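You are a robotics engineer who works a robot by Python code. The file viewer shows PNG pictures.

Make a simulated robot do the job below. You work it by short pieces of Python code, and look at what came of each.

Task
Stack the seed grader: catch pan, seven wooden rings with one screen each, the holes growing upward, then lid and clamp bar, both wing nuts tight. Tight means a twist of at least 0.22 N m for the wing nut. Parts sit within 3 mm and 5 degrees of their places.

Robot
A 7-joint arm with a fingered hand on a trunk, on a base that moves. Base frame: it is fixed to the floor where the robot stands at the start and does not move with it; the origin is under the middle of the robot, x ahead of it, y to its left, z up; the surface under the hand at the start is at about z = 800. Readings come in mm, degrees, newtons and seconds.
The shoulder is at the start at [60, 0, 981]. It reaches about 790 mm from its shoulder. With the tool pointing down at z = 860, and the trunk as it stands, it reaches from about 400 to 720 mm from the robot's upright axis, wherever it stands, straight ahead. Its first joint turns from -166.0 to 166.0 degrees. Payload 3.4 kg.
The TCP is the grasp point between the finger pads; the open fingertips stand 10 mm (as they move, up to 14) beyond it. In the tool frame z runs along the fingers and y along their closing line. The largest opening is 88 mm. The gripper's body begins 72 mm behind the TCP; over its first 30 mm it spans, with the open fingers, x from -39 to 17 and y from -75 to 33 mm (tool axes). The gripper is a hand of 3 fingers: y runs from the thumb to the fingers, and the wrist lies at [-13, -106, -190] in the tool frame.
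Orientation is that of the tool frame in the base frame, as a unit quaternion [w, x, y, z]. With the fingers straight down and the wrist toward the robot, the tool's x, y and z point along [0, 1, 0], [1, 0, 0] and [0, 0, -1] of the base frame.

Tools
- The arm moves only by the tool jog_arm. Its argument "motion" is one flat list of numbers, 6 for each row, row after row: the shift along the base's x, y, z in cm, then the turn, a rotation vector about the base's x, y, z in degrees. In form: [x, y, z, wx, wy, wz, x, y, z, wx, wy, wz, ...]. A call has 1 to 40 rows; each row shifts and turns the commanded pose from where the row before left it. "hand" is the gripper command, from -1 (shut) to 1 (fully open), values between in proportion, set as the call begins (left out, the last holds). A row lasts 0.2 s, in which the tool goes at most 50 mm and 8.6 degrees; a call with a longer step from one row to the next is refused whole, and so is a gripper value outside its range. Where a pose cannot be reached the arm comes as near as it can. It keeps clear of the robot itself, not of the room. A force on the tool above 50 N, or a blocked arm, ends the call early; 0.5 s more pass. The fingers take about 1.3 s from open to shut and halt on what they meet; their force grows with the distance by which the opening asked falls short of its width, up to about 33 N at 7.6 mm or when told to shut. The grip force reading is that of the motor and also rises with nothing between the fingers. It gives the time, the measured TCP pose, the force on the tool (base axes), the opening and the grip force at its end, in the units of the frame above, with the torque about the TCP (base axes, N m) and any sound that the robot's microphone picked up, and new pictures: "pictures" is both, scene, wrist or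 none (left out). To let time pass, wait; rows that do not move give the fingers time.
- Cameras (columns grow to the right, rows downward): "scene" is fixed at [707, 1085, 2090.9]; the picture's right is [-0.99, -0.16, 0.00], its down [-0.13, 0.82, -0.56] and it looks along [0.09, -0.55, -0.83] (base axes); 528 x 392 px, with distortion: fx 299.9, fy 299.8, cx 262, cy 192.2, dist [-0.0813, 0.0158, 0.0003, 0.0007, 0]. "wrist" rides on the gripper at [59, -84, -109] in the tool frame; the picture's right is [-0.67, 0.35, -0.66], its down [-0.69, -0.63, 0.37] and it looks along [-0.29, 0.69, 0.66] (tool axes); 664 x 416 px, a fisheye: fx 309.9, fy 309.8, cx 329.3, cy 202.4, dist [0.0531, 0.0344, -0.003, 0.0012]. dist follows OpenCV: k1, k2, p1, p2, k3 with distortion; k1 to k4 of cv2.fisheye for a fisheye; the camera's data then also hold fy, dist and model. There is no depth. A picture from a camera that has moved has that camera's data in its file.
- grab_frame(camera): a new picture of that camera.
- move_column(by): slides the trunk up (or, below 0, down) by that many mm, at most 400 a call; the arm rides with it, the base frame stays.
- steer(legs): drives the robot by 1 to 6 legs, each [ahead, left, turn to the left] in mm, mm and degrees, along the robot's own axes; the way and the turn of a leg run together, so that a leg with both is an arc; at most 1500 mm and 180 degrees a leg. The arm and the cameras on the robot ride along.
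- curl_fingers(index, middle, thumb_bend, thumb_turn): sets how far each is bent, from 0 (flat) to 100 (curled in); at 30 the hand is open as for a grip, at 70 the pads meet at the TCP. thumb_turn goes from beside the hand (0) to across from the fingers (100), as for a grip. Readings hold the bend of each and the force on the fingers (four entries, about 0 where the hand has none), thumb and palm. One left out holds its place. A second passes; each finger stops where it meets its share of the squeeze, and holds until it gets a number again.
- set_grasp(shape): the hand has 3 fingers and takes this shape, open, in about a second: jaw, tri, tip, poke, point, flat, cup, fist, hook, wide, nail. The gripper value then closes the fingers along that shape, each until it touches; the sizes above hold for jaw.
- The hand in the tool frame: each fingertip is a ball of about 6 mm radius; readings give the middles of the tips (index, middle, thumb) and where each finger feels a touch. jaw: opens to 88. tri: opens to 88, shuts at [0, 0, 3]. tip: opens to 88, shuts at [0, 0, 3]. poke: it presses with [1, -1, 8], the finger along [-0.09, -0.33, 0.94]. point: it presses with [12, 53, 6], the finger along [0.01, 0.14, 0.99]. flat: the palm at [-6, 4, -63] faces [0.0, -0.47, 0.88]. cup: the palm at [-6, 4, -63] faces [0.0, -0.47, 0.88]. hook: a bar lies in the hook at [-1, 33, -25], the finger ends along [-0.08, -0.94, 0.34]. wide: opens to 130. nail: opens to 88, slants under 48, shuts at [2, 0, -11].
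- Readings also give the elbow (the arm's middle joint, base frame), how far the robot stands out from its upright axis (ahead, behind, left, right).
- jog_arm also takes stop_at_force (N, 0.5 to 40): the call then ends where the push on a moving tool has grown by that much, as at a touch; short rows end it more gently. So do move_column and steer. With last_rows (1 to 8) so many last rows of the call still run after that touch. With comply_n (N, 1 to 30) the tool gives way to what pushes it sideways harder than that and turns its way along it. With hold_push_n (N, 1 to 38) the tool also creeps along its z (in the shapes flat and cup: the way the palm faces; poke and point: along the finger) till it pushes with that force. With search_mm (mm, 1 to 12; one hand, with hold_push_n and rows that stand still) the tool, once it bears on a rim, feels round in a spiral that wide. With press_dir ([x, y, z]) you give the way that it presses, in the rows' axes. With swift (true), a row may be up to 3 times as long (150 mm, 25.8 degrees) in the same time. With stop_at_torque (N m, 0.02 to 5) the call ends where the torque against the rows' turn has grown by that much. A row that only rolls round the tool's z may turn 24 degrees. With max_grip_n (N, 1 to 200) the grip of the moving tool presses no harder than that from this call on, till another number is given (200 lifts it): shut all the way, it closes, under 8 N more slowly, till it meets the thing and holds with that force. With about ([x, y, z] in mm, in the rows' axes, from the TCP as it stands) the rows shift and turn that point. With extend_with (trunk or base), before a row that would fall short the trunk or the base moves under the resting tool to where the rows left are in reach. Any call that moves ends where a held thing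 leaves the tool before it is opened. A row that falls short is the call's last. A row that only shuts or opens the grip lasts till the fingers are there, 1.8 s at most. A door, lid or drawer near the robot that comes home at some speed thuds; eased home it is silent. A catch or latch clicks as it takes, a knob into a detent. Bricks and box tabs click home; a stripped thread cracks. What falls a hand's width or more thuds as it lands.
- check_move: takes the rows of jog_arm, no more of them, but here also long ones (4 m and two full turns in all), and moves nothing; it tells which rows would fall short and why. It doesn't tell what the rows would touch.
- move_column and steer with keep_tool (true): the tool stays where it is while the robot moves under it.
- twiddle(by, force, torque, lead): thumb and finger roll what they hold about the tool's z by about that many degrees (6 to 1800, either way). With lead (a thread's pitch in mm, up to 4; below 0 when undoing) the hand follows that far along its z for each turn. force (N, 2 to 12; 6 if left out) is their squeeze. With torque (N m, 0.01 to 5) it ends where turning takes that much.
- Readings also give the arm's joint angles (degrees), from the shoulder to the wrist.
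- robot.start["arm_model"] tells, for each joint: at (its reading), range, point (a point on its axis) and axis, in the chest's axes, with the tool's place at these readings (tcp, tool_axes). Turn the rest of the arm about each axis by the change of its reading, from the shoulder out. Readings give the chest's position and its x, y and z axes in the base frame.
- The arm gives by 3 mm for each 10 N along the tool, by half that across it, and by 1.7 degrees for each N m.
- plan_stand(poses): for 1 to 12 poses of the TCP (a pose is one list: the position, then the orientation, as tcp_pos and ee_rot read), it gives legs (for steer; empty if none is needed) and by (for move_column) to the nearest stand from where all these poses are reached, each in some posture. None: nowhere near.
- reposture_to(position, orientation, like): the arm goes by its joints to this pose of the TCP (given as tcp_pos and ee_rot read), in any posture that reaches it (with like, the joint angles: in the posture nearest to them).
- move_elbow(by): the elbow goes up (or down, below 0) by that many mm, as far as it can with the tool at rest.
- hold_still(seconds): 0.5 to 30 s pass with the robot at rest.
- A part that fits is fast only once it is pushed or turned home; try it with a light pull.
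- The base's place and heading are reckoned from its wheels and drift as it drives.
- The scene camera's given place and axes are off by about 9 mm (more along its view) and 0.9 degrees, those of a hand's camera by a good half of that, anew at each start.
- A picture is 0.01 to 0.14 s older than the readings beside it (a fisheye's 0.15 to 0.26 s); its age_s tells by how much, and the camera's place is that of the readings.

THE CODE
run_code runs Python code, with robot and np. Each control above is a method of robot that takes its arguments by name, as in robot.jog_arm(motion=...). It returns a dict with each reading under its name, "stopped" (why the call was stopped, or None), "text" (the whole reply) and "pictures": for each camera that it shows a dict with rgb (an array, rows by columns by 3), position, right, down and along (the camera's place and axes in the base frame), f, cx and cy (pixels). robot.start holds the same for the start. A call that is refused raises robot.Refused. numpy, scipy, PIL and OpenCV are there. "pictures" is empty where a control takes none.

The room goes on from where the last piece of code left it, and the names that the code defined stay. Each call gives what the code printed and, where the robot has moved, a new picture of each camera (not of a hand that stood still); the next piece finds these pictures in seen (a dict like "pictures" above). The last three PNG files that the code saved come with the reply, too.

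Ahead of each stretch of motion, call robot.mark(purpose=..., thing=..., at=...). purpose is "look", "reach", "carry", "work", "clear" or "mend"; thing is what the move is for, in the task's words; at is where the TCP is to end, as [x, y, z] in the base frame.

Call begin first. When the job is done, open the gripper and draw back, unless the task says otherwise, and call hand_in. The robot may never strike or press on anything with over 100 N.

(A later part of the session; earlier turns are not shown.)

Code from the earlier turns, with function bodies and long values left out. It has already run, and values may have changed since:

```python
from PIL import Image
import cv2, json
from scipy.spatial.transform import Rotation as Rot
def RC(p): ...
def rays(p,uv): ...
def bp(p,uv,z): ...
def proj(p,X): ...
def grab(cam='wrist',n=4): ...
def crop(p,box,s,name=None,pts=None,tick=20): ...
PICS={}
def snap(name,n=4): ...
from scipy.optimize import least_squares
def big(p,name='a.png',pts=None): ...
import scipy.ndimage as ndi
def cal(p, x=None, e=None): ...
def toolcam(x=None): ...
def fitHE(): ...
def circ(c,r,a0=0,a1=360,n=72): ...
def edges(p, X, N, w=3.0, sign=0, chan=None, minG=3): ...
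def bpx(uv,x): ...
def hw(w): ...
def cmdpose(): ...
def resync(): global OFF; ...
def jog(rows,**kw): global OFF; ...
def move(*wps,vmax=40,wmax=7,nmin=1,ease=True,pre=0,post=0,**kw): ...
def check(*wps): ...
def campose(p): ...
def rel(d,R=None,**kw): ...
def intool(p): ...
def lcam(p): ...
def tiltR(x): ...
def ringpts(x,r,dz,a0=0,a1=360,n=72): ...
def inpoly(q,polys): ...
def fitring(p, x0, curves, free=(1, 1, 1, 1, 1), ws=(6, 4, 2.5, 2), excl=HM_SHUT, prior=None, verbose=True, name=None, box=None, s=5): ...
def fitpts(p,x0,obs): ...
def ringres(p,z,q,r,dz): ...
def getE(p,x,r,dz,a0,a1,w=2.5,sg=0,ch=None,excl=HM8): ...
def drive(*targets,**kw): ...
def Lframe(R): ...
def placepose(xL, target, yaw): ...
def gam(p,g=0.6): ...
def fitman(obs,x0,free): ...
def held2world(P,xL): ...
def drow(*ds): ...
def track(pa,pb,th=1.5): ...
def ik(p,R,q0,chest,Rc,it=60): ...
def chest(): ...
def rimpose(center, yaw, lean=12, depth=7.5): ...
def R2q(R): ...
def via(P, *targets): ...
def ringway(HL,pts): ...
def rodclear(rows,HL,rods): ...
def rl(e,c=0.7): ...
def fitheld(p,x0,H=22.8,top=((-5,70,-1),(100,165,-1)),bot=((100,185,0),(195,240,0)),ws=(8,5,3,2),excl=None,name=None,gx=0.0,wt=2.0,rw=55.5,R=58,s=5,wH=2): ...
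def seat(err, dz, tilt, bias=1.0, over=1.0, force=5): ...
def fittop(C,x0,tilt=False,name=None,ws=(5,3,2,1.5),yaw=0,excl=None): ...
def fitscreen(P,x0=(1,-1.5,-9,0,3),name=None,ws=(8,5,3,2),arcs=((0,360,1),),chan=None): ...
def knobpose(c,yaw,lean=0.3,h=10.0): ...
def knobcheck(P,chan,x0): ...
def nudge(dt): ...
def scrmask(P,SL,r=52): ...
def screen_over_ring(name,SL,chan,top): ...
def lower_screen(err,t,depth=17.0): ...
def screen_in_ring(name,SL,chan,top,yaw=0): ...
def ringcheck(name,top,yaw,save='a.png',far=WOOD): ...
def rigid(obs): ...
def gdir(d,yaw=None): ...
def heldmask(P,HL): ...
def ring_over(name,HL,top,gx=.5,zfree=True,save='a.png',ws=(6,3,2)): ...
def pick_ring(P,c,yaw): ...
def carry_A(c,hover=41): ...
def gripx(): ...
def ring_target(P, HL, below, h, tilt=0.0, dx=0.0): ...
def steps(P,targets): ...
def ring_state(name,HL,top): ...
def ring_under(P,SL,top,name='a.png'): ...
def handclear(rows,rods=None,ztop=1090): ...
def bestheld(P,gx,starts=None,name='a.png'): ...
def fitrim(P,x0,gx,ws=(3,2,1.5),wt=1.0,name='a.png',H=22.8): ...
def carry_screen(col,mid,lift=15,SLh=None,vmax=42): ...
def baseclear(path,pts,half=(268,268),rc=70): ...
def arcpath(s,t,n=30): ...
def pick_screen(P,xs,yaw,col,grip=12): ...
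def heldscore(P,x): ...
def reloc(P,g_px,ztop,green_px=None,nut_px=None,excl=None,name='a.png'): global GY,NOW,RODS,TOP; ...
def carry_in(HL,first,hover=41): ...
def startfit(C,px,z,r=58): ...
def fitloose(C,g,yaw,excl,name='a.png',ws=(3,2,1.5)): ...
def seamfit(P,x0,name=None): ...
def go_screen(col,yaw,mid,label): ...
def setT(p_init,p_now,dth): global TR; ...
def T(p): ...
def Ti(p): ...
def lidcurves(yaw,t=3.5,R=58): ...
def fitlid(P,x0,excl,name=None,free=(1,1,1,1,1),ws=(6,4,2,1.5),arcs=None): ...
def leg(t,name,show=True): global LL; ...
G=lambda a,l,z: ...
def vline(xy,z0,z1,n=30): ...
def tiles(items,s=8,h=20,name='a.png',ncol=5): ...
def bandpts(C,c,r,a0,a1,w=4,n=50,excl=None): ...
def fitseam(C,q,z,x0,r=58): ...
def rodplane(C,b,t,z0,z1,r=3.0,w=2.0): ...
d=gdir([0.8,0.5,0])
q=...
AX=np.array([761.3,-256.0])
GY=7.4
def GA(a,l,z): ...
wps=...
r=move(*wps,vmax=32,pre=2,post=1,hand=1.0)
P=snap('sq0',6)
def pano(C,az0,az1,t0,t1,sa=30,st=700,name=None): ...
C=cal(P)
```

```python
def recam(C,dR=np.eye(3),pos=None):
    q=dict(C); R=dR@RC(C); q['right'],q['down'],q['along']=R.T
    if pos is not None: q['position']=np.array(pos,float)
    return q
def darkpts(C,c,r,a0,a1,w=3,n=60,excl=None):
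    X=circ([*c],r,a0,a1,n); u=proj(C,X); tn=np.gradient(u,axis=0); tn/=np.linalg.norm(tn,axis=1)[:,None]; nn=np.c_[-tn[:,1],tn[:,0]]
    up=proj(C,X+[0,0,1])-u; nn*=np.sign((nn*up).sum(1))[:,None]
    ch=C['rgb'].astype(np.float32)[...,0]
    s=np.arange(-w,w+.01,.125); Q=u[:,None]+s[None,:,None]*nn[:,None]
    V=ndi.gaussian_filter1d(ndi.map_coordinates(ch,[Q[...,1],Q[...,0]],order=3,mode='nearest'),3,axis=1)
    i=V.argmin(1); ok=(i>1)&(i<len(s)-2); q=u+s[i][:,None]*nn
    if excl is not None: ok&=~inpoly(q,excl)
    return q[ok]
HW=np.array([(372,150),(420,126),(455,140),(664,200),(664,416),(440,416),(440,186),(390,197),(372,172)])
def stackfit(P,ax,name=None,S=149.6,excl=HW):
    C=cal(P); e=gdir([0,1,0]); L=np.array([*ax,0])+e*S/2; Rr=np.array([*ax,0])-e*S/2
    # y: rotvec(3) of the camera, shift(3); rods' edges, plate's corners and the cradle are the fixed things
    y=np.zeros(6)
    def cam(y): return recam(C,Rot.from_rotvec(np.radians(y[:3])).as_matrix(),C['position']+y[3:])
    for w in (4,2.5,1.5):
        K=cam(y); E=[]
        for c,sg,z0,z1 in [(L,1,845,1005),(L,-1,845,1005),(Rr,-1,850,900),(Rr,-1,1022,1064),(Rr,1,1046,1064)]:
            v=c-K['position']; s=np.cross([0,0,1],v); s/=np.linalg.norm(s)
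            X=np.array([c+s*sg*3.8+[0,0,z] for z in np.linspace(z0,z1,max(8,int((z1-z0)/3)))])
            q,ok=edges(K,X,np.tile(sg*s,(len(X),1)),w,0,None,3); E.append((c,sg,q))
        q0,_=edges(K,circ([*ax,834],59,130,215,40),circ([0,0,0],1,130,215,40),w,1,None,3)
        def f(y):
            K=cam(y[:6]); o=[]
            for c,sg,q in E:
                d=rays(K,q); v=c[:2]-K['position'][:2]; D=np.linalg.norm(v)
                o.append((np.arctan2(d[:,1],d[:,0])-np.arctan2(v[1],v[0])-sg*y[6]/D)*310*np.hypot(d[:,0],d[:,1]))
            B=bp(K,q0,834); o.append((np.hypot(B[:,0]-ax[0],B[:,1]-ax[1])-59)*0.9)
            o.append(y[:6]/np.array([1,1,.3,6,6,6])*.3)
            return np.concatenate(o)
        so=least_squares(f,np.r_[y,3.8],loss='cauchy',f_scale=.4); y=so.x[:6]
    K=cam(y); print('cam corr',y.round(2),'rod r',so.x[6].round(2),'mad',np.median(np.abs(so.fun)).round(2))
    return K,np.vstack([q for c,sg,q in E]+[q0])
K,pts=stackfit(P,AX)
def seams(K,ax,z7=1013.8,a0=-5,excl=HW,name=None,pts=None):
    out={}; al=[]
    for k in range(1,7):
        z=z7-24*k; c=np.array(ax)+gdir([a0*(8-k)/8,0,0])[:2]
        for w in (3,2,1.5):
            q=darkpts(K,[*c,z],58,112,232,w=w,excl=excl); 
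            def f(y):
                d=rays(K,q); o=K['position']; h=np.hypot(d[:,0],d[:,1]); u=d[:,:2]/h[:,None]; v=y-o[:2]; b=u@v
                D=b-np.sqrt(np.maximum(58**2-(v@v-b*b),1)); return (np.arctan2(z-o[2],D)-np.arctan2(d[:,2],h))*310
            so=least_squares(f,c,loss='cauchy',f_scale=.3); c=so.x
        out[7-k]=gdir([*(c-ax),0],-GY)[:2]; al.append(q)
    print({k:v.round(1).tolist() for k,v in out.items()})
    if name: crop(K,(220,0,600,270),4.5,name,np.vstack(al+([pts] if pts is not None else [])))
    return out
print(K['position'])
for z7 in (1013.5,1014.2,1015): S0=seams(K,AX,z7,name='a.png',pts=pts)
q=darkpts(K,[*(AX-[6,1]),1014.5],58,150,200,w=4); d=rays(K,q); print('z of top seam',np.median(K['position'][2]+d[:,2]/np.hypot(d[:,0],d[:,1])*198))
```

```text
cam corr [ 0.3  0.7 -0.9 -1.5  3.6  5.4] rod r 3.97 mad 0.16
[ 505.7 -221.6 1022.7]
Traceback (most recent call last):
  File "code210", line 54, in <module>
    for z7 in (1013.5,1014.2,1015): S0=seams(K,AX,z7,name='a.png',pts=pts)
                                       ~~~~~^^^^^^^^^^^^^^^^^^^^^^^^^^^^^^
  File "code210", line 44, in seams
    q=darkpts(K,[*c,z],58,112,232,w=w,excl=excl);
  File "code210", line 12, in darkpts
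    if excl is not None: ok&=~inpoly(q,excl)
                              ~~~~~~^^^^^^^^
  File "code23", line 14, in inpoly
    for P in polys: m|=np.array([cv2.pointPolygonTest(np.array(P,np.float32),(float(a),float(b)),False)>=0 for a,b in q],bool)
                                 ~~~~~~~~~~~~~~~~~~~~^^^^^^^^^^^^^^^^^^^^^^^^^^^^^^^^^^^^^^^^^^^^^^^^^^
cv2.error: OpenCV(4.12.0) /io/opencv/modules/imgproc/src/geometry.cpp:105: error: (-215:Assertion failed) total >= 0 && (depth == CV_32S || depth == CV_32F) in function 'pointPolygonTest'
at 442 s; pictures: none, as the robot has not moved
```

```python
HW=[np.array([(372,150),(420,126),(455,140),(664,200),(664,416),(440,416),(440,186),(390,197),(372,172)])]
def stackfit(P,ax,marks,S=149.6):
    C=cal(P); e=gdir([0,1,0]); L=np.array([*ax,0])+e*S/2; Rr=np.array([*ax,0])-e*S/2
    W={'Lb':L+[0,0,838.5],'Rb':Rr+[0,0,838.5],'Rt':Rr+[0,0,1087.5],'Lt':L+[0,0,1087.5]}
    y=np.zeros(6)
    def cam(y): return recam(C,Rot.from_rotvec(np.radians(y[:3])).as_matrix(),C['position']+y[3:])
    for w in (4,2.5,1.5):
        K=cam(y); E=[]
        for c,sg,z0,z1 in [(L,1,845,1005),(L,-1,845,1005),(Rr,-1,850,900),(Rr,-1,1022,1064),(Rr,1,1046,1064)]:
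            v=c-K['position']; s=np.cross([0,0,1],v); s/=np.linalg.norm(s)
            X=np.array([c+s*sg*4+[0,0,z] for z in np.linspace(z0,z1,max(8,int((z1-z0)/3)))])
            q,ok=edges(K,X,np.tile(sg*s,(len(X),1)),w,0,None,3); E.append((c,sg,q))
        def f(y):
            K=cam(y[:6]); o=[]
            for c,sg,q in E:
                d=rays(K,q); v=c[:2]-K['position'][:2]; D=np.linalg.norm(v)
                o.append((np.arctan2(d[:,1],d[:,0])-np.arctan2(v[1],v[0])-sg*4/D)*310*np.hypot(d[:,0],d[:,1]))
            for k,v in marks.items():
                for _ in range(4): o.append((proj(K,W[k])-v)*.7)
            o.append(y[:6]/np.array([1,1,.5,6,6,6])*.3)
            return np.concatenate(o)
        so=least_squares(f,y,loss='cauchy',f_scale=.5); y=so.x
    K=cam(y); print('cam corr',y.round(2),'mad',np.median(np.abs(so.fun)).round(2),{k:(proj(K,W[k])-v).round(1).tolist() for k,v in marks.items()})
    return K,np.vstack([q for c,sg,q in E])
K0,pts=stackfit(P,AX,{'Lb':(256.6,129.2),'Rb':(357.3,231.8),'Rt':(585,99.7)})
print(K0['position'])
q=darkpts(K0,[*(AX-[6,1]),1014.5],58,150,200,w=5); d=rays(K0,q); z7=np.median(K0['position'][2]+d[:,2]/np.hypot(d[:,0],d[:,1])*196); print('z of top seam',z7)
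S0=seams(K0,AX,z7,excl=HW,name='a.png',pts=pts)
q0,_=edges(K0,circ([*AX,834],59,130,215,40),circ([0,0,0],1,130,215,40),4,1,None,3)
for z in (830,832,834): print(z,np.hypot(*(bp(K0,q0,z)[:,:2]-AX).T)[::4].round(1))
```

```text
cam corr [ 0.3  0.6 -0.2 -2.5  0.6  1.6] mad 0.15 {'Lb': [1.0, 0.2], 'Rb': [0.4, -1.1], 'Rt': [-0.2, 1.2]}
[ 504.6 -224.6 1018.8]
z of top seam 1013.9630754288523
{6: [-8.5, 1.5], 5: [-7.4, 0.7], 4: [-6.8, 0.3], 3: [-5.3, 0.2], 2: [-4.8, 1.2], 1: [-3.5, 1.2]}
830 [59.5 59.5 59.  59.  58.9 58.9 59.1 59.2 59.1 59.7]
832 [60.8 61.1 60.9 61.  61.  61.  61.1 61.1 60.9 61.3]
834 [62.2 62.7 62.7 63.  63.1 63.1 63.2 63.1 62.8 62.9]
at 442 s; pictures: a.png
```

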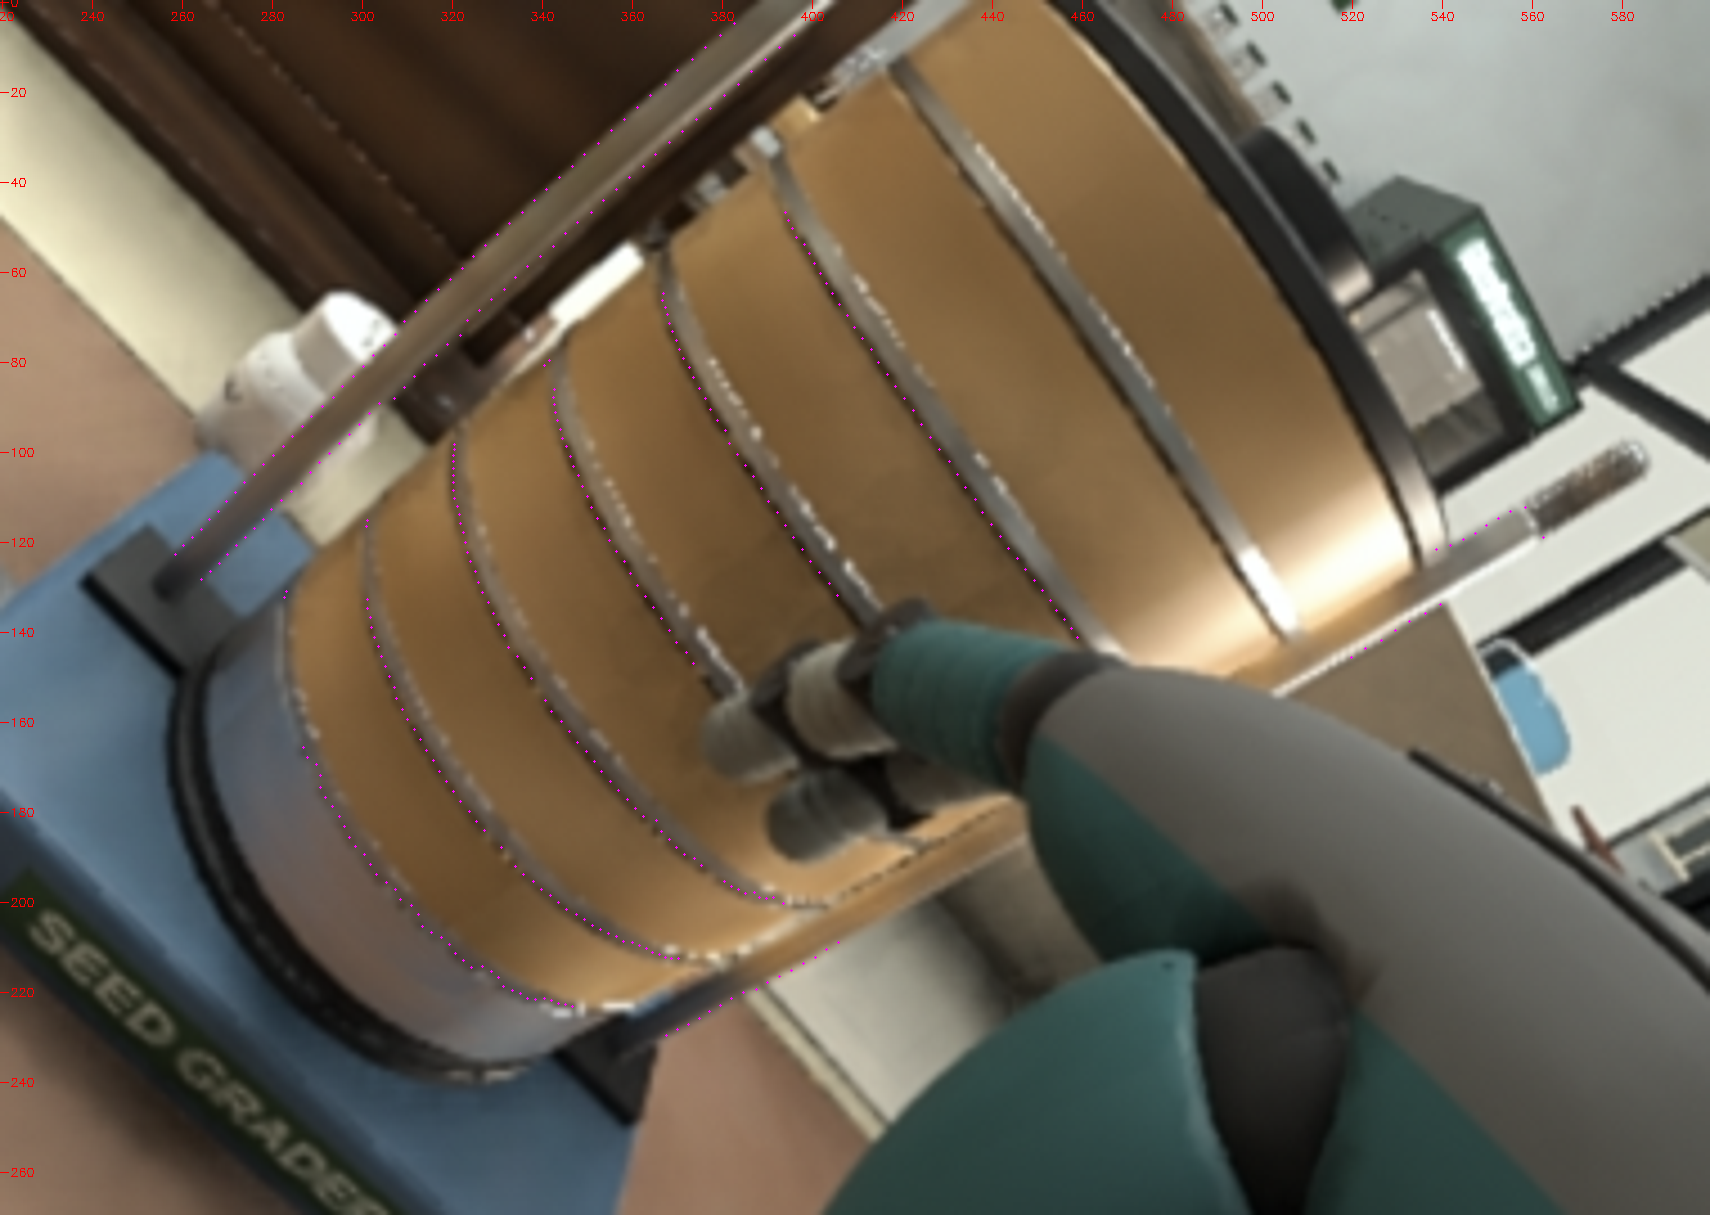

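```python
p0,Ra=cmdpose()
robot.mark(purpose='work',thing='wooden rings',at=[float(v) for v in p0+gdir([24,1,-10])])
rows=[[*(gdir(d)/10),0,0,0] for d in [(7,0.5,-5.5),(7,0.5,-4),(3,0,-.5),(2,0,0),(1.5,0,0),(1.5,0,0)]]
r=jog(rows+[[0]*6]*2,stop_at_force=12); print(r.get('mean force'))
P=snap('sq1',6)
Cn=cal(P); Kn=recam(Cn,RC(K0)@RC(cal(PICS['sq0'])).T,Cn['position']+K0['position']-cal(PICS['sq0'])['position'])
e=gdir([0,1,0])*74.8; W=np.array([[*AX,838.5]+e,[*AX,838.5]-e,[*AX,1087.5]-e]); u=proj(Kn,W); print(u)
tiles([(P,x) for x in u],name='b.png',ncol=3,s=10)
big(P)
```

```text
t=444.1 p=[ 631.1 -271.8  918.7] ypl=[7.  9.  0.3] F=[-1.7, -0.2, 0.0] T=[0.04, -0.01, -0.04] w=129.5 g=0.1 stop=None
   meas-cmd [-0.9 -2.  -0.3] rot [ 0.3  0.  -0.3] ff [0.0, 1.5, 0.0, 0.0, 0.1, 0.0] touch [None, [-7.7, 78.8, -23.6], None]
[-1.5, -0.84, 0.19]
[[251.9 134.8]
 [360.1 242.7]
 [608.1 105.8]]
at 444 s; pictures: scene, wrist, b.png, a.png
```

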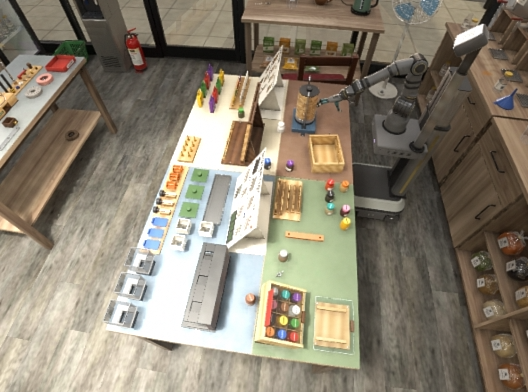

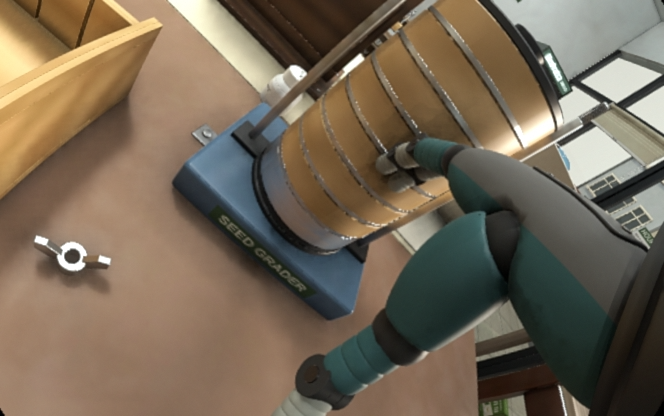

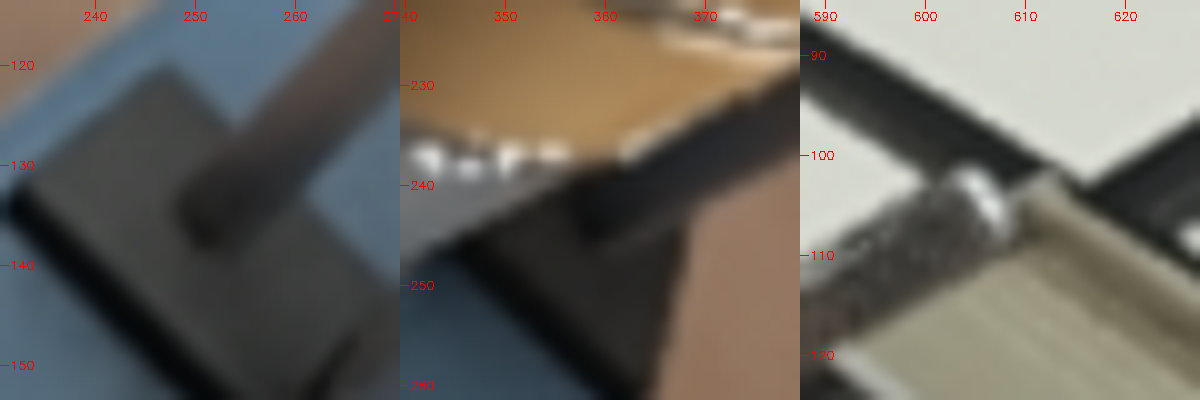

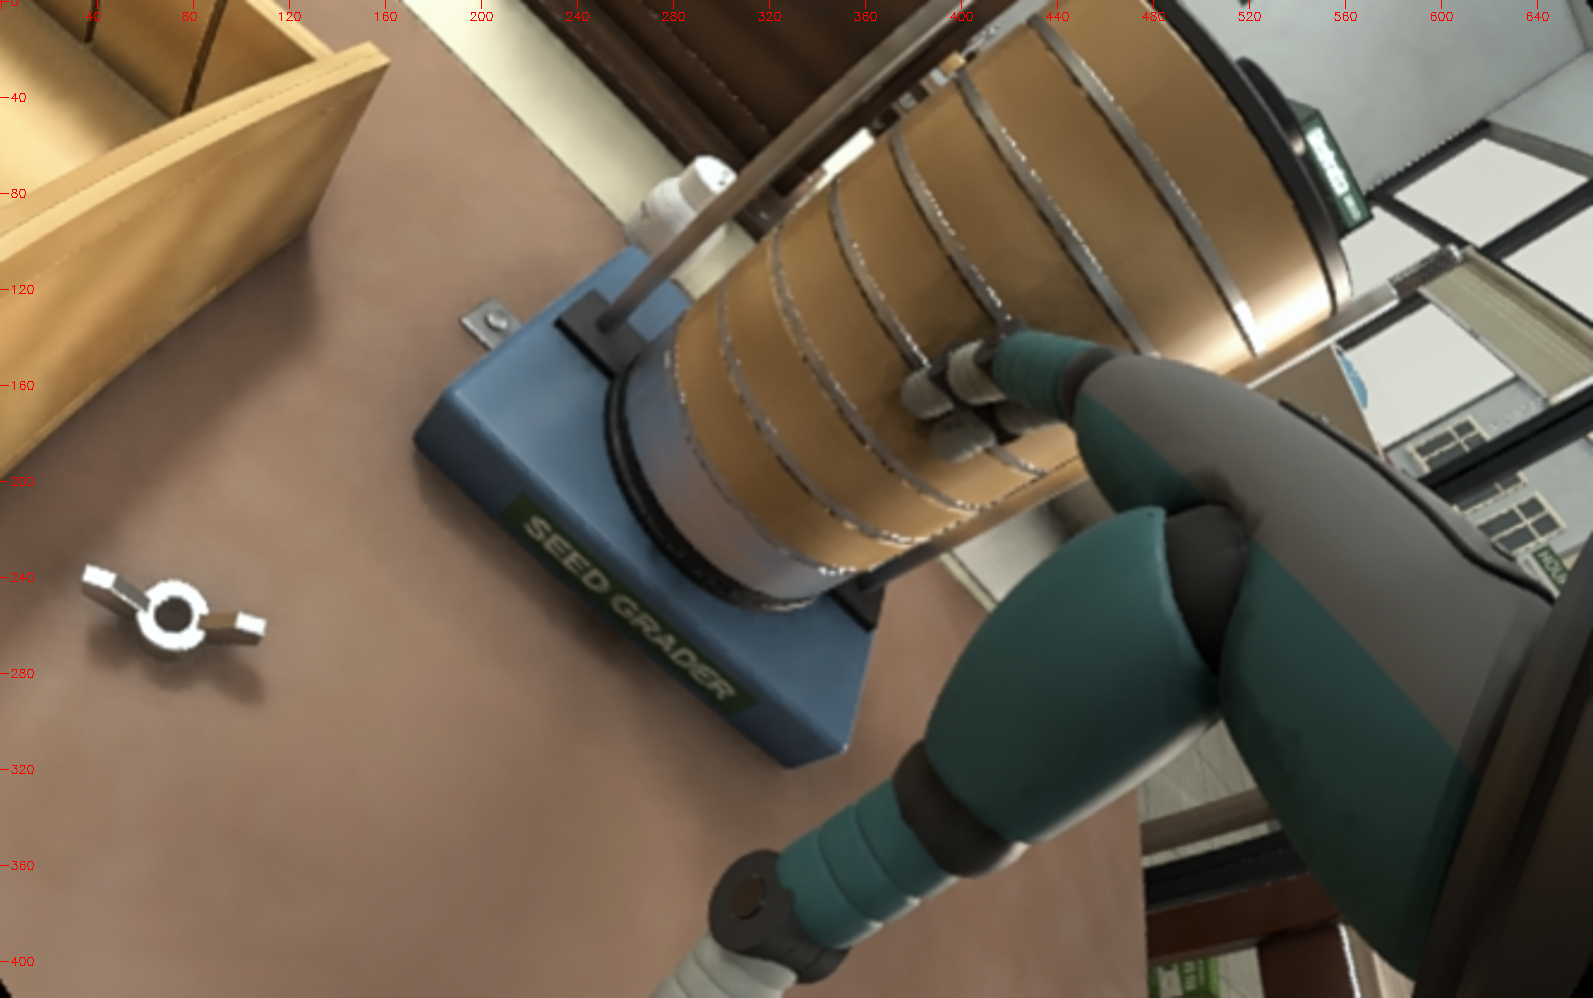

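```python
K1,pts=stackfit(P,AX,{'Lb':(251.6,134.7),'Rb':(360.2,242.7),'Rt':(607,104)})
print(K1['position'])
q=darkpts(K1,[*(AX-[6,1]),1014.],58,150,200,w=5); d=rays(K1,q); z7b=np.median(K1['position'][2]+d[:,2]/np.hypot(d[:,0],d[:,1])*175); print('z of top seam',z7b)
S1=seams(K1,AX,z7b,excl=HW,name='a.png',pts=pts)
q0,_=edges(K1,circ([*AX,832],61,130,215,40),circ([0,0,0],1,130,215,40),4,1,None,3)
print(np.hypot(*(bp(K1,q0,832)[:,:2]-AX).T)[::4].round(1))
def sil(K,ax,name):
    # unwarp so that columns are tangent offsets; print the left outline's distance from the axis ray
    v=np.array(ax)-K['position'][:2]; az=np.degrees(np.arctan2(v[1],v[0])); return pano(K,az-22,az+22,-1.0,0.36,sa=24,st=800,name=name)
a=sil(K0,AX,'b.png'); b=sil(K1,AX,'c.png')
```

```text
cam corr [ 0.4  0.7 -0.3 -3.5  0.8  2.2] mad 0.14 {'Lb': [0.7, 0.2], 'Rb': [0.0, -0.4], 'Rt': [-0.0, 1.5]}
[ 526.9 -220.2 1010.8]
z of top seam 1014.227329690236
{6: [-4.4, 1.2], 5: [-3.9, 0.8], 4: [-2.2, 1.9], 3: [-0.3, -0.8], 2: [-2.3, -0.5], 1: [-3.8, -0.5]}
[60.4 60.5 60.6 60.6 60.6 60.4 60.5 60.8 60.6 60.9]
at 444 s; pictures: a.png, b.png, c.png
```

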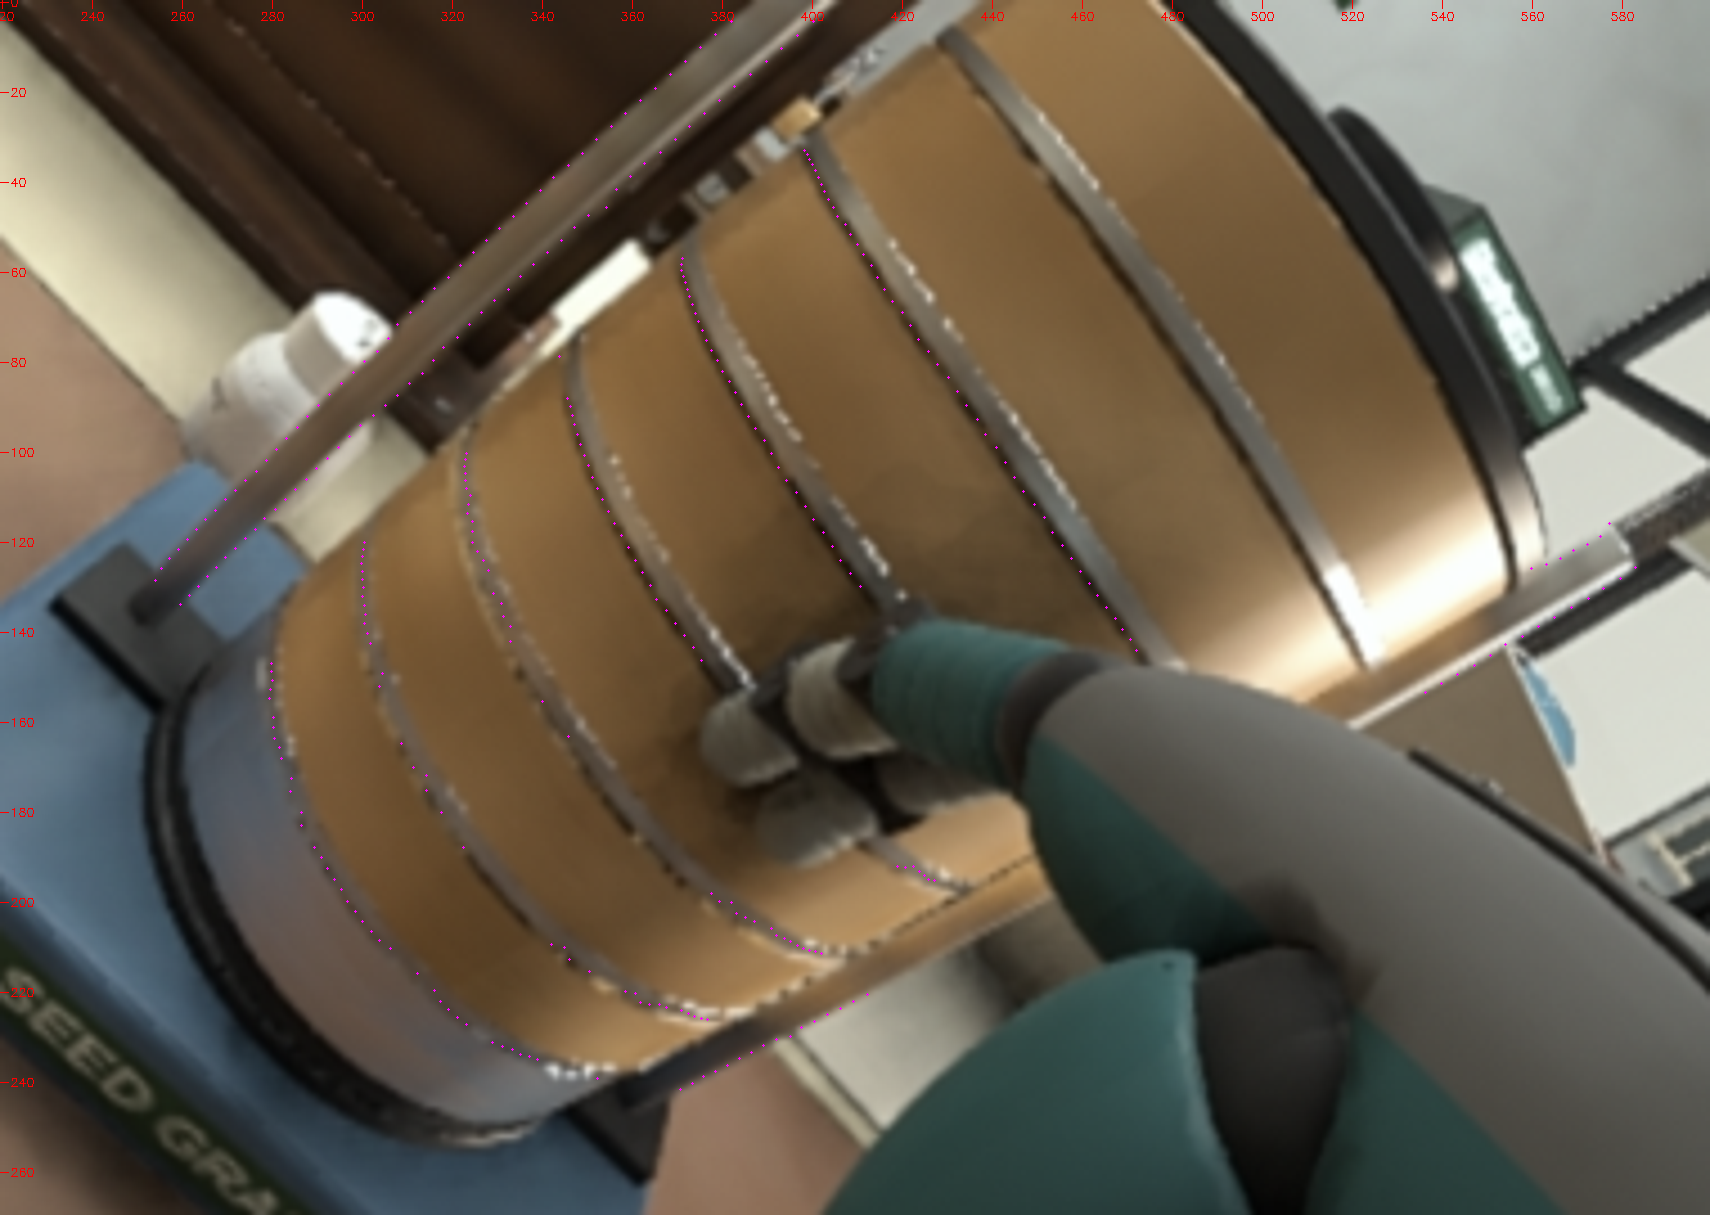

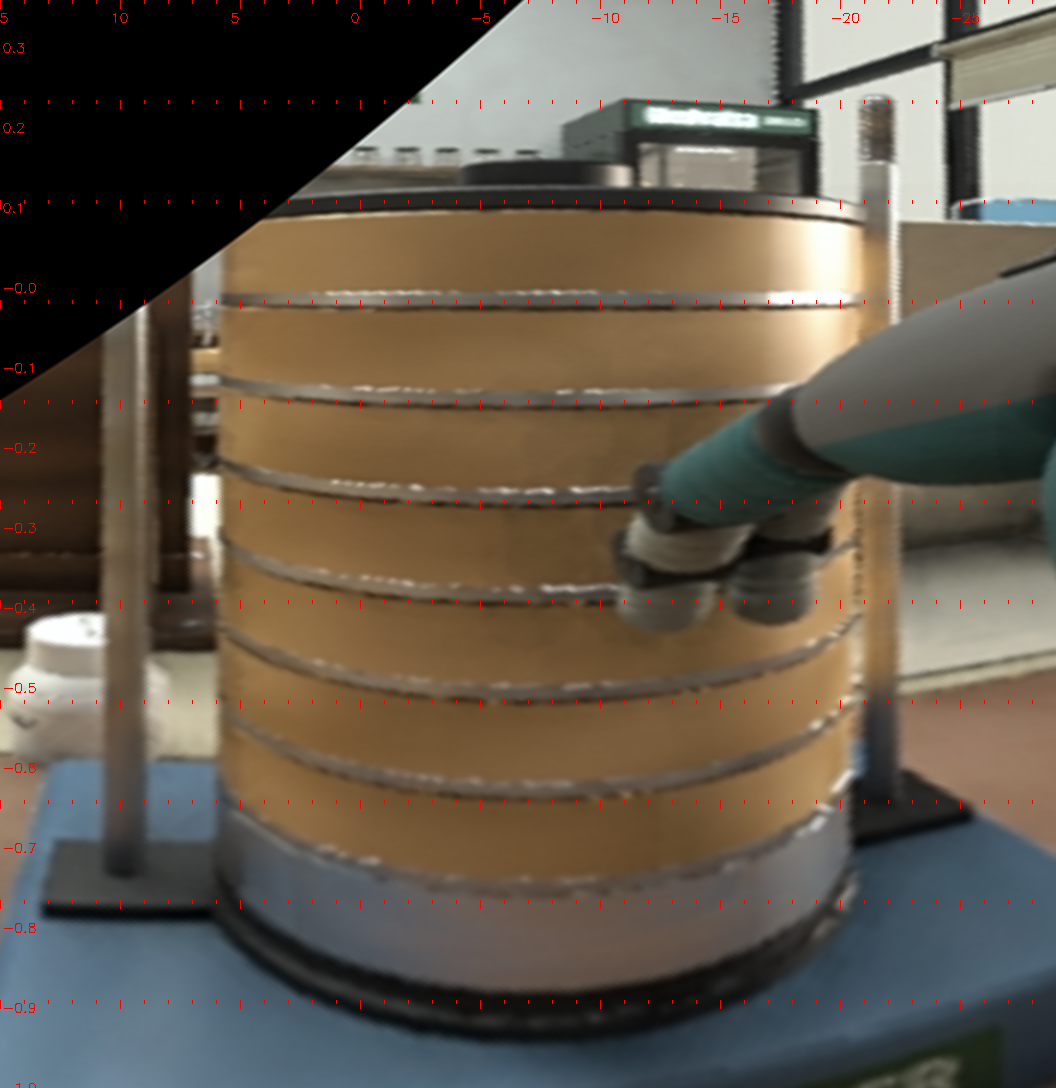

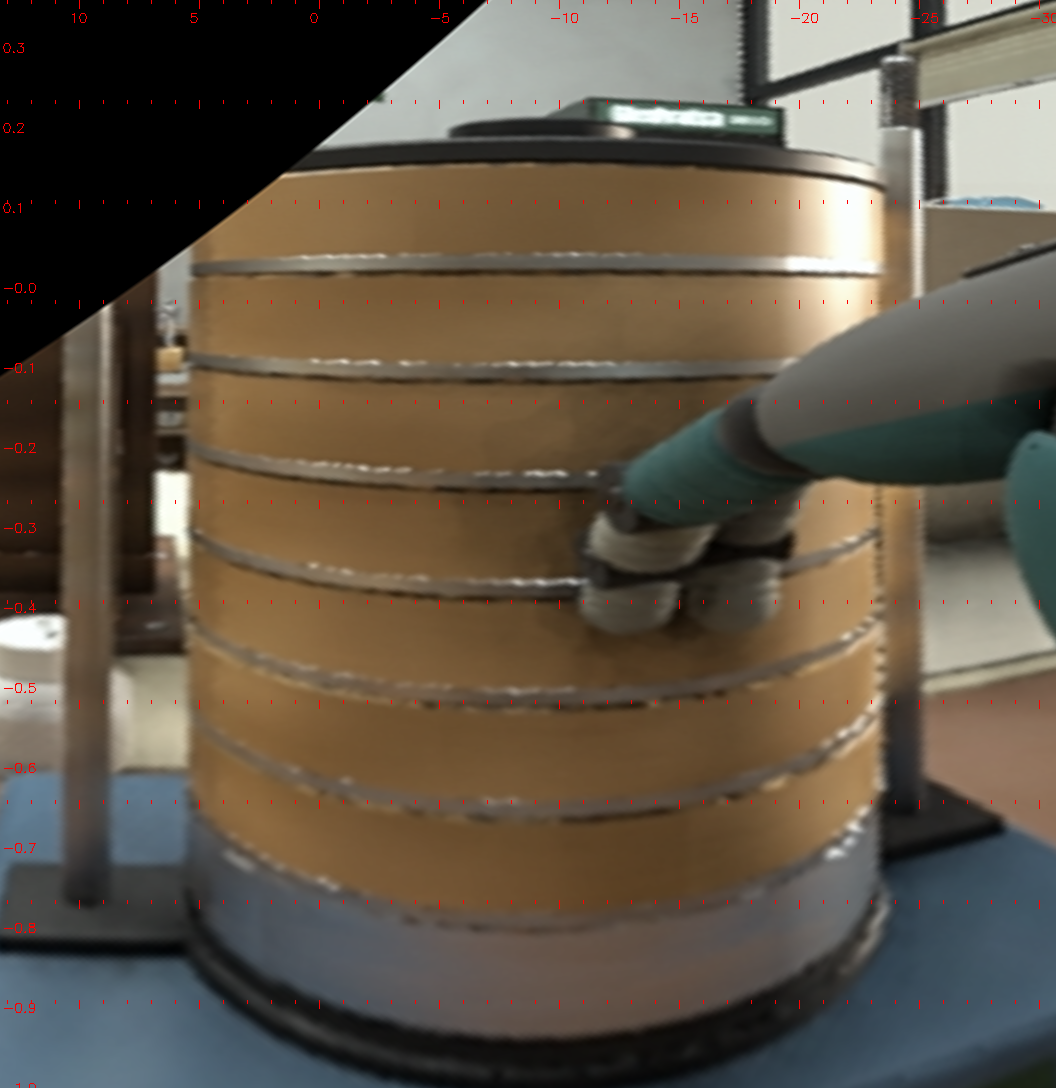

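```python
def chromapts(C,c,r,a0,a1,w=4,n=70,excl=None):
    X=circ([*c],r,a0,a1,n); u=proj(C,X); tn=np.gradient(u,axis=0); tn/=np.linalg.norm(tn,axis=1)[:,None]; nn=np.c_[-tn[:,1],tn[:,0]]
    im=C['rgb'].astype(np.float32); ch=(im[...,0]-im[...,2])
    s=np.arange(-w,w+.01,.125); Q=u[:,None]+s[None,:,None]*nn[:,None]
    up=proj(C,X+[0,0,1])-u; sg=np.sign((nn*up).sum(1)); Q=u[:,None]+(s[None,:]*sg[:,None])[...,None]*nn[:,None]
    V=ndi.gaussian_filter1d(ndi.map_coordinates(ch,[Q[...,1],Q[...,0]],order=3,mode='nearest'),5,axis=1,order=1)
    i=V.argmax(1); ok=(i>1)&(i<len(s)-2); q=Q[np.arange(n),i]
    if excl is not None: ok&=~inpoly(q,excl)
    return q[ok]
def hoops(K,ax,z7,a0,excl=HW,name=None):
    out={}; al=[]
    for k in range(1,7):
        z=z7-24*k; c=np.array(ax)+gdir([a0,0,0])[:2]
        for w in (4,3):
            q=chromapts(K,[*c,z],58.4,118,228,w=w,excl=excl)
            def f(y):
                d=rays(K,q); o=K['position']; h=np.hypot(d[:,0],d[:,1]); u=d[:,:2]/h[:,None]; v=y-o[:2]; b=u@v
                D=b-np.sqrt(np.maximum(58.4**2-(v@v-b*b),1)); return np.r_[(np.arctan2(z-o[2],D)-np.arctan2(d[:,2],h))*310,gdir([*(y-ax),0],-GY)[1]*1.0]
            so=least_squares(f,c,loss='cauchy',f_scale=.3); c=so.x
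        out[7-k]=gdir([*(c-ax),0],-GY)[:2]; al.append(q)
    print({k:v.round(1).tolist() for k,v in out.items()})
    if name: crop(K,(220,0,600,270),4.5,name,np.vstack(al))
    return out
for K,D,a0 in [(K0,196,-5),(K1,177,-2.5)]:
    q=chromapts(K,[*(AX-[5,1]),1017.],58.4,150,200,w=4); d=rays(K,q); zz=np.median(K['position'][2]+d[:,2]/np.hypot(d[:,0],d[:,1])*D); print('z',zz)
    hoops(K,AX,zz,a0,name='a.png')
```

```text
z 1017.9208822745958
{6: [-7.3, 1.4], 5: [-4.9, 1.1], 4: [-5.7, 0.1], 3: [-5.5, 0.0], 2: [-4.8, -0.1], 1: [-4.6, 0.2]}
z 1018.2461066885735
{6: [-3.2, 0.2], 5: [-1.6, 1.5], 4: [-2.6, 0.4], 3: [-2.6, 0.0], 2: [-3.3, 0.3], 1: [-4.1, 0.3]}
at 444 s; pictures: a.png
```

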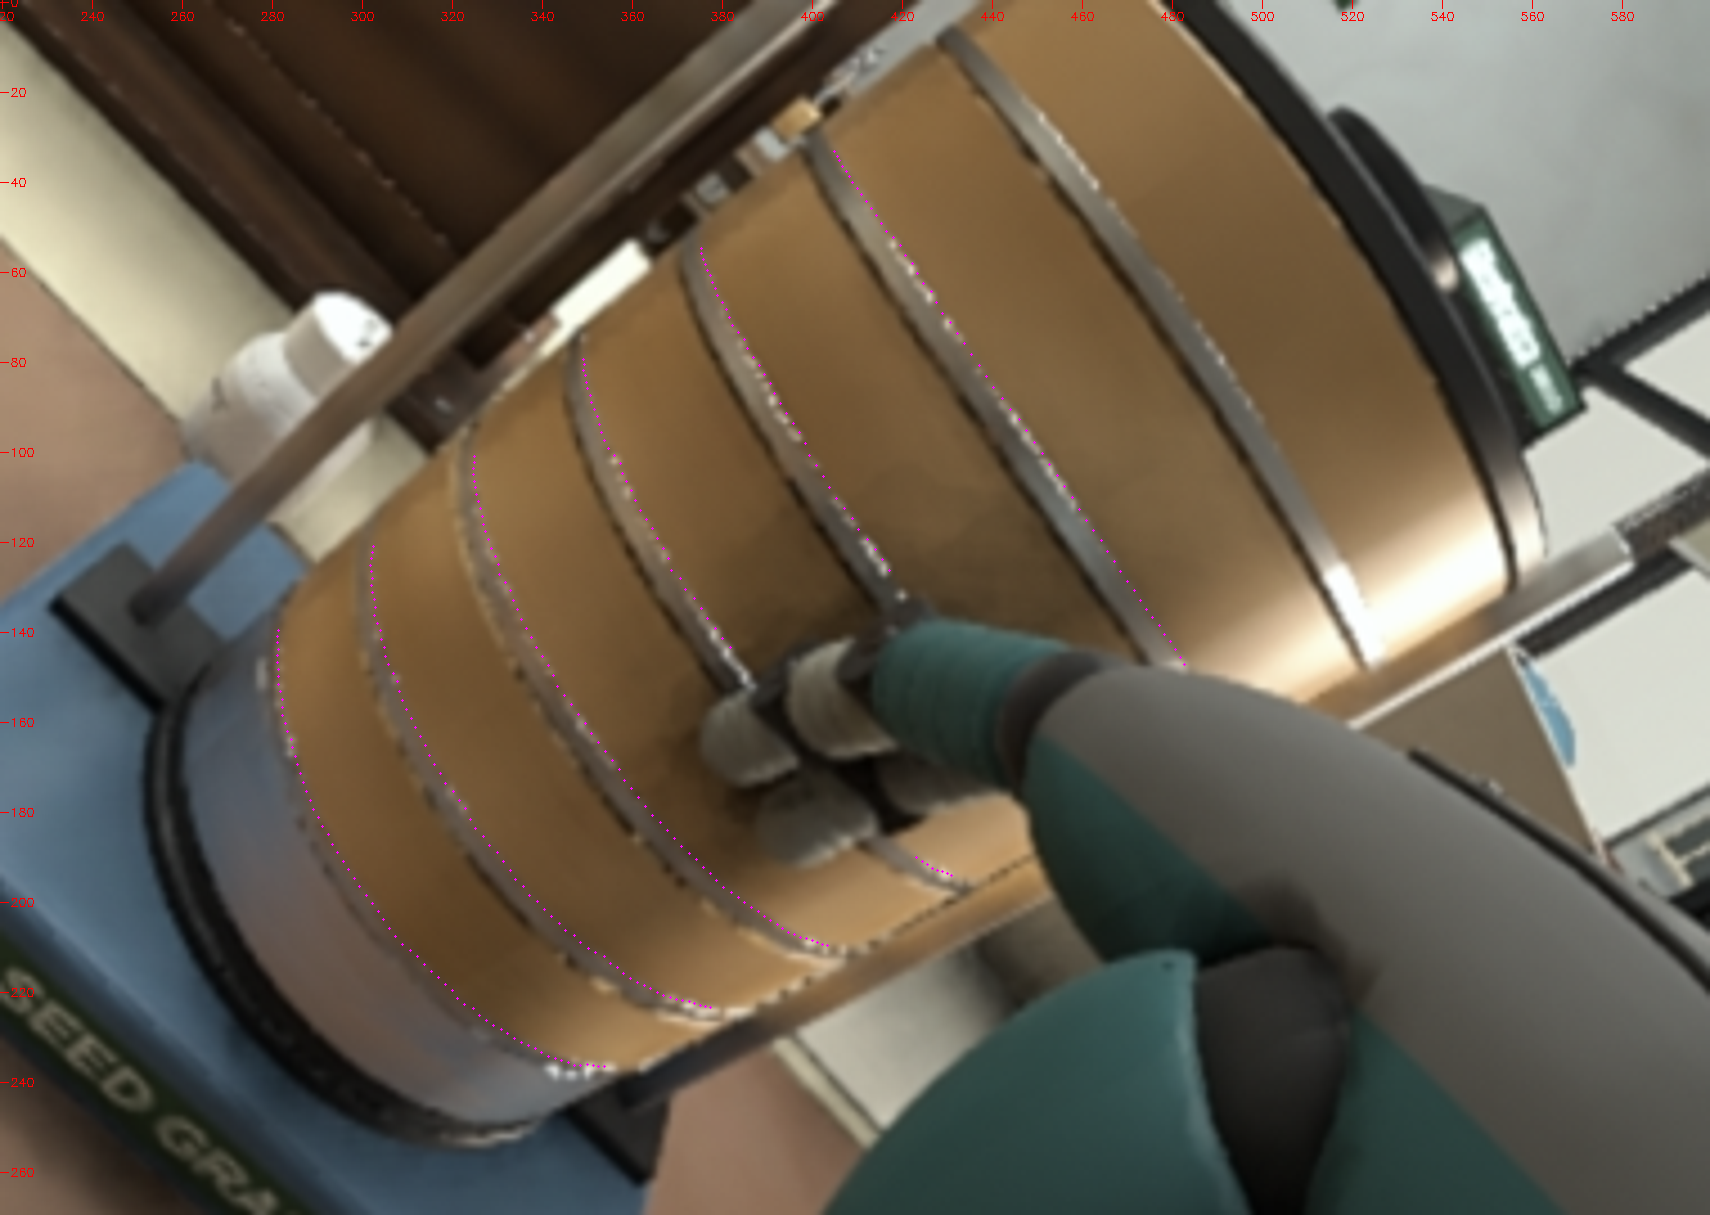

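```python
r=jog([[*(gdir(d)/10),0,0,0] for d in [(1,0,0),(1,0,0)]]+[[0]*6]*2,stop_at_force=12); print(r.get('mean force'))
P=snap('sq2',6)
K2,pts=stackfit(P,AX,{'Lb':tuple(proj(recam(cal(P),RC(K1)@RC(cal(PICS['sq1'])).T,cal(P)['position']+K1['position']-cal(PICS['sq1'])['position']),[*AX,838.5]+gdir([0,74.8,0]))-[.7,.2])})
s2=grab('scene',16); PICS['sc_sq']=s2
a=crop(PICS['sc_lid'],(285,70,335,135),16,tick=10); b=crop(s2,(285,70,335,135),16,tick=10); Image.fromarray(np.hstack([a,b])).save('b.png')
Cn=cal(P); Kn=recam(Cn,RC(K1)@RC(cal(PICS['sq1'])).T,Cn['position']+K1['position']-cal(PICS['sq1'])['position'])
u=proj(Kn,W); print(u)
tiles([(PICS['sq1'],x) for x in u]+[(P,x) for x in u],name='c.png',ncol=3,s=10)
```

```text
t=445.3 p=[ 633.4 -272.6  919.4] ypl=[7.2 9.  0.2] F=[-3.1, -0.9, 0.1] T=[0.05, -0.03, -0.01] w=130.0 g=0.0 stop=None
   meas-cmd [-0.6 -3.1  0.4] rot [ 0.2  0.1 -0.1] ff [1.7, 1.1, 0.0, 0.0, 0.1, 0.1] touch [[2.1, 75.9, -9.3], [-6.8, 79.8, -25.1], None]
[-1.98, -0.61, 0.04]
cam corr [ 0.4  0.8  0.1 -2.  -1.4  2.4] mad 0.13 {'Lb': [-0.0, -0.0]}
[[252.9 134.8]
 [360.5 242.2]
 [606.7 105.8]]
at 445 s; pictures: scene, wrist, b.png, c.png
```

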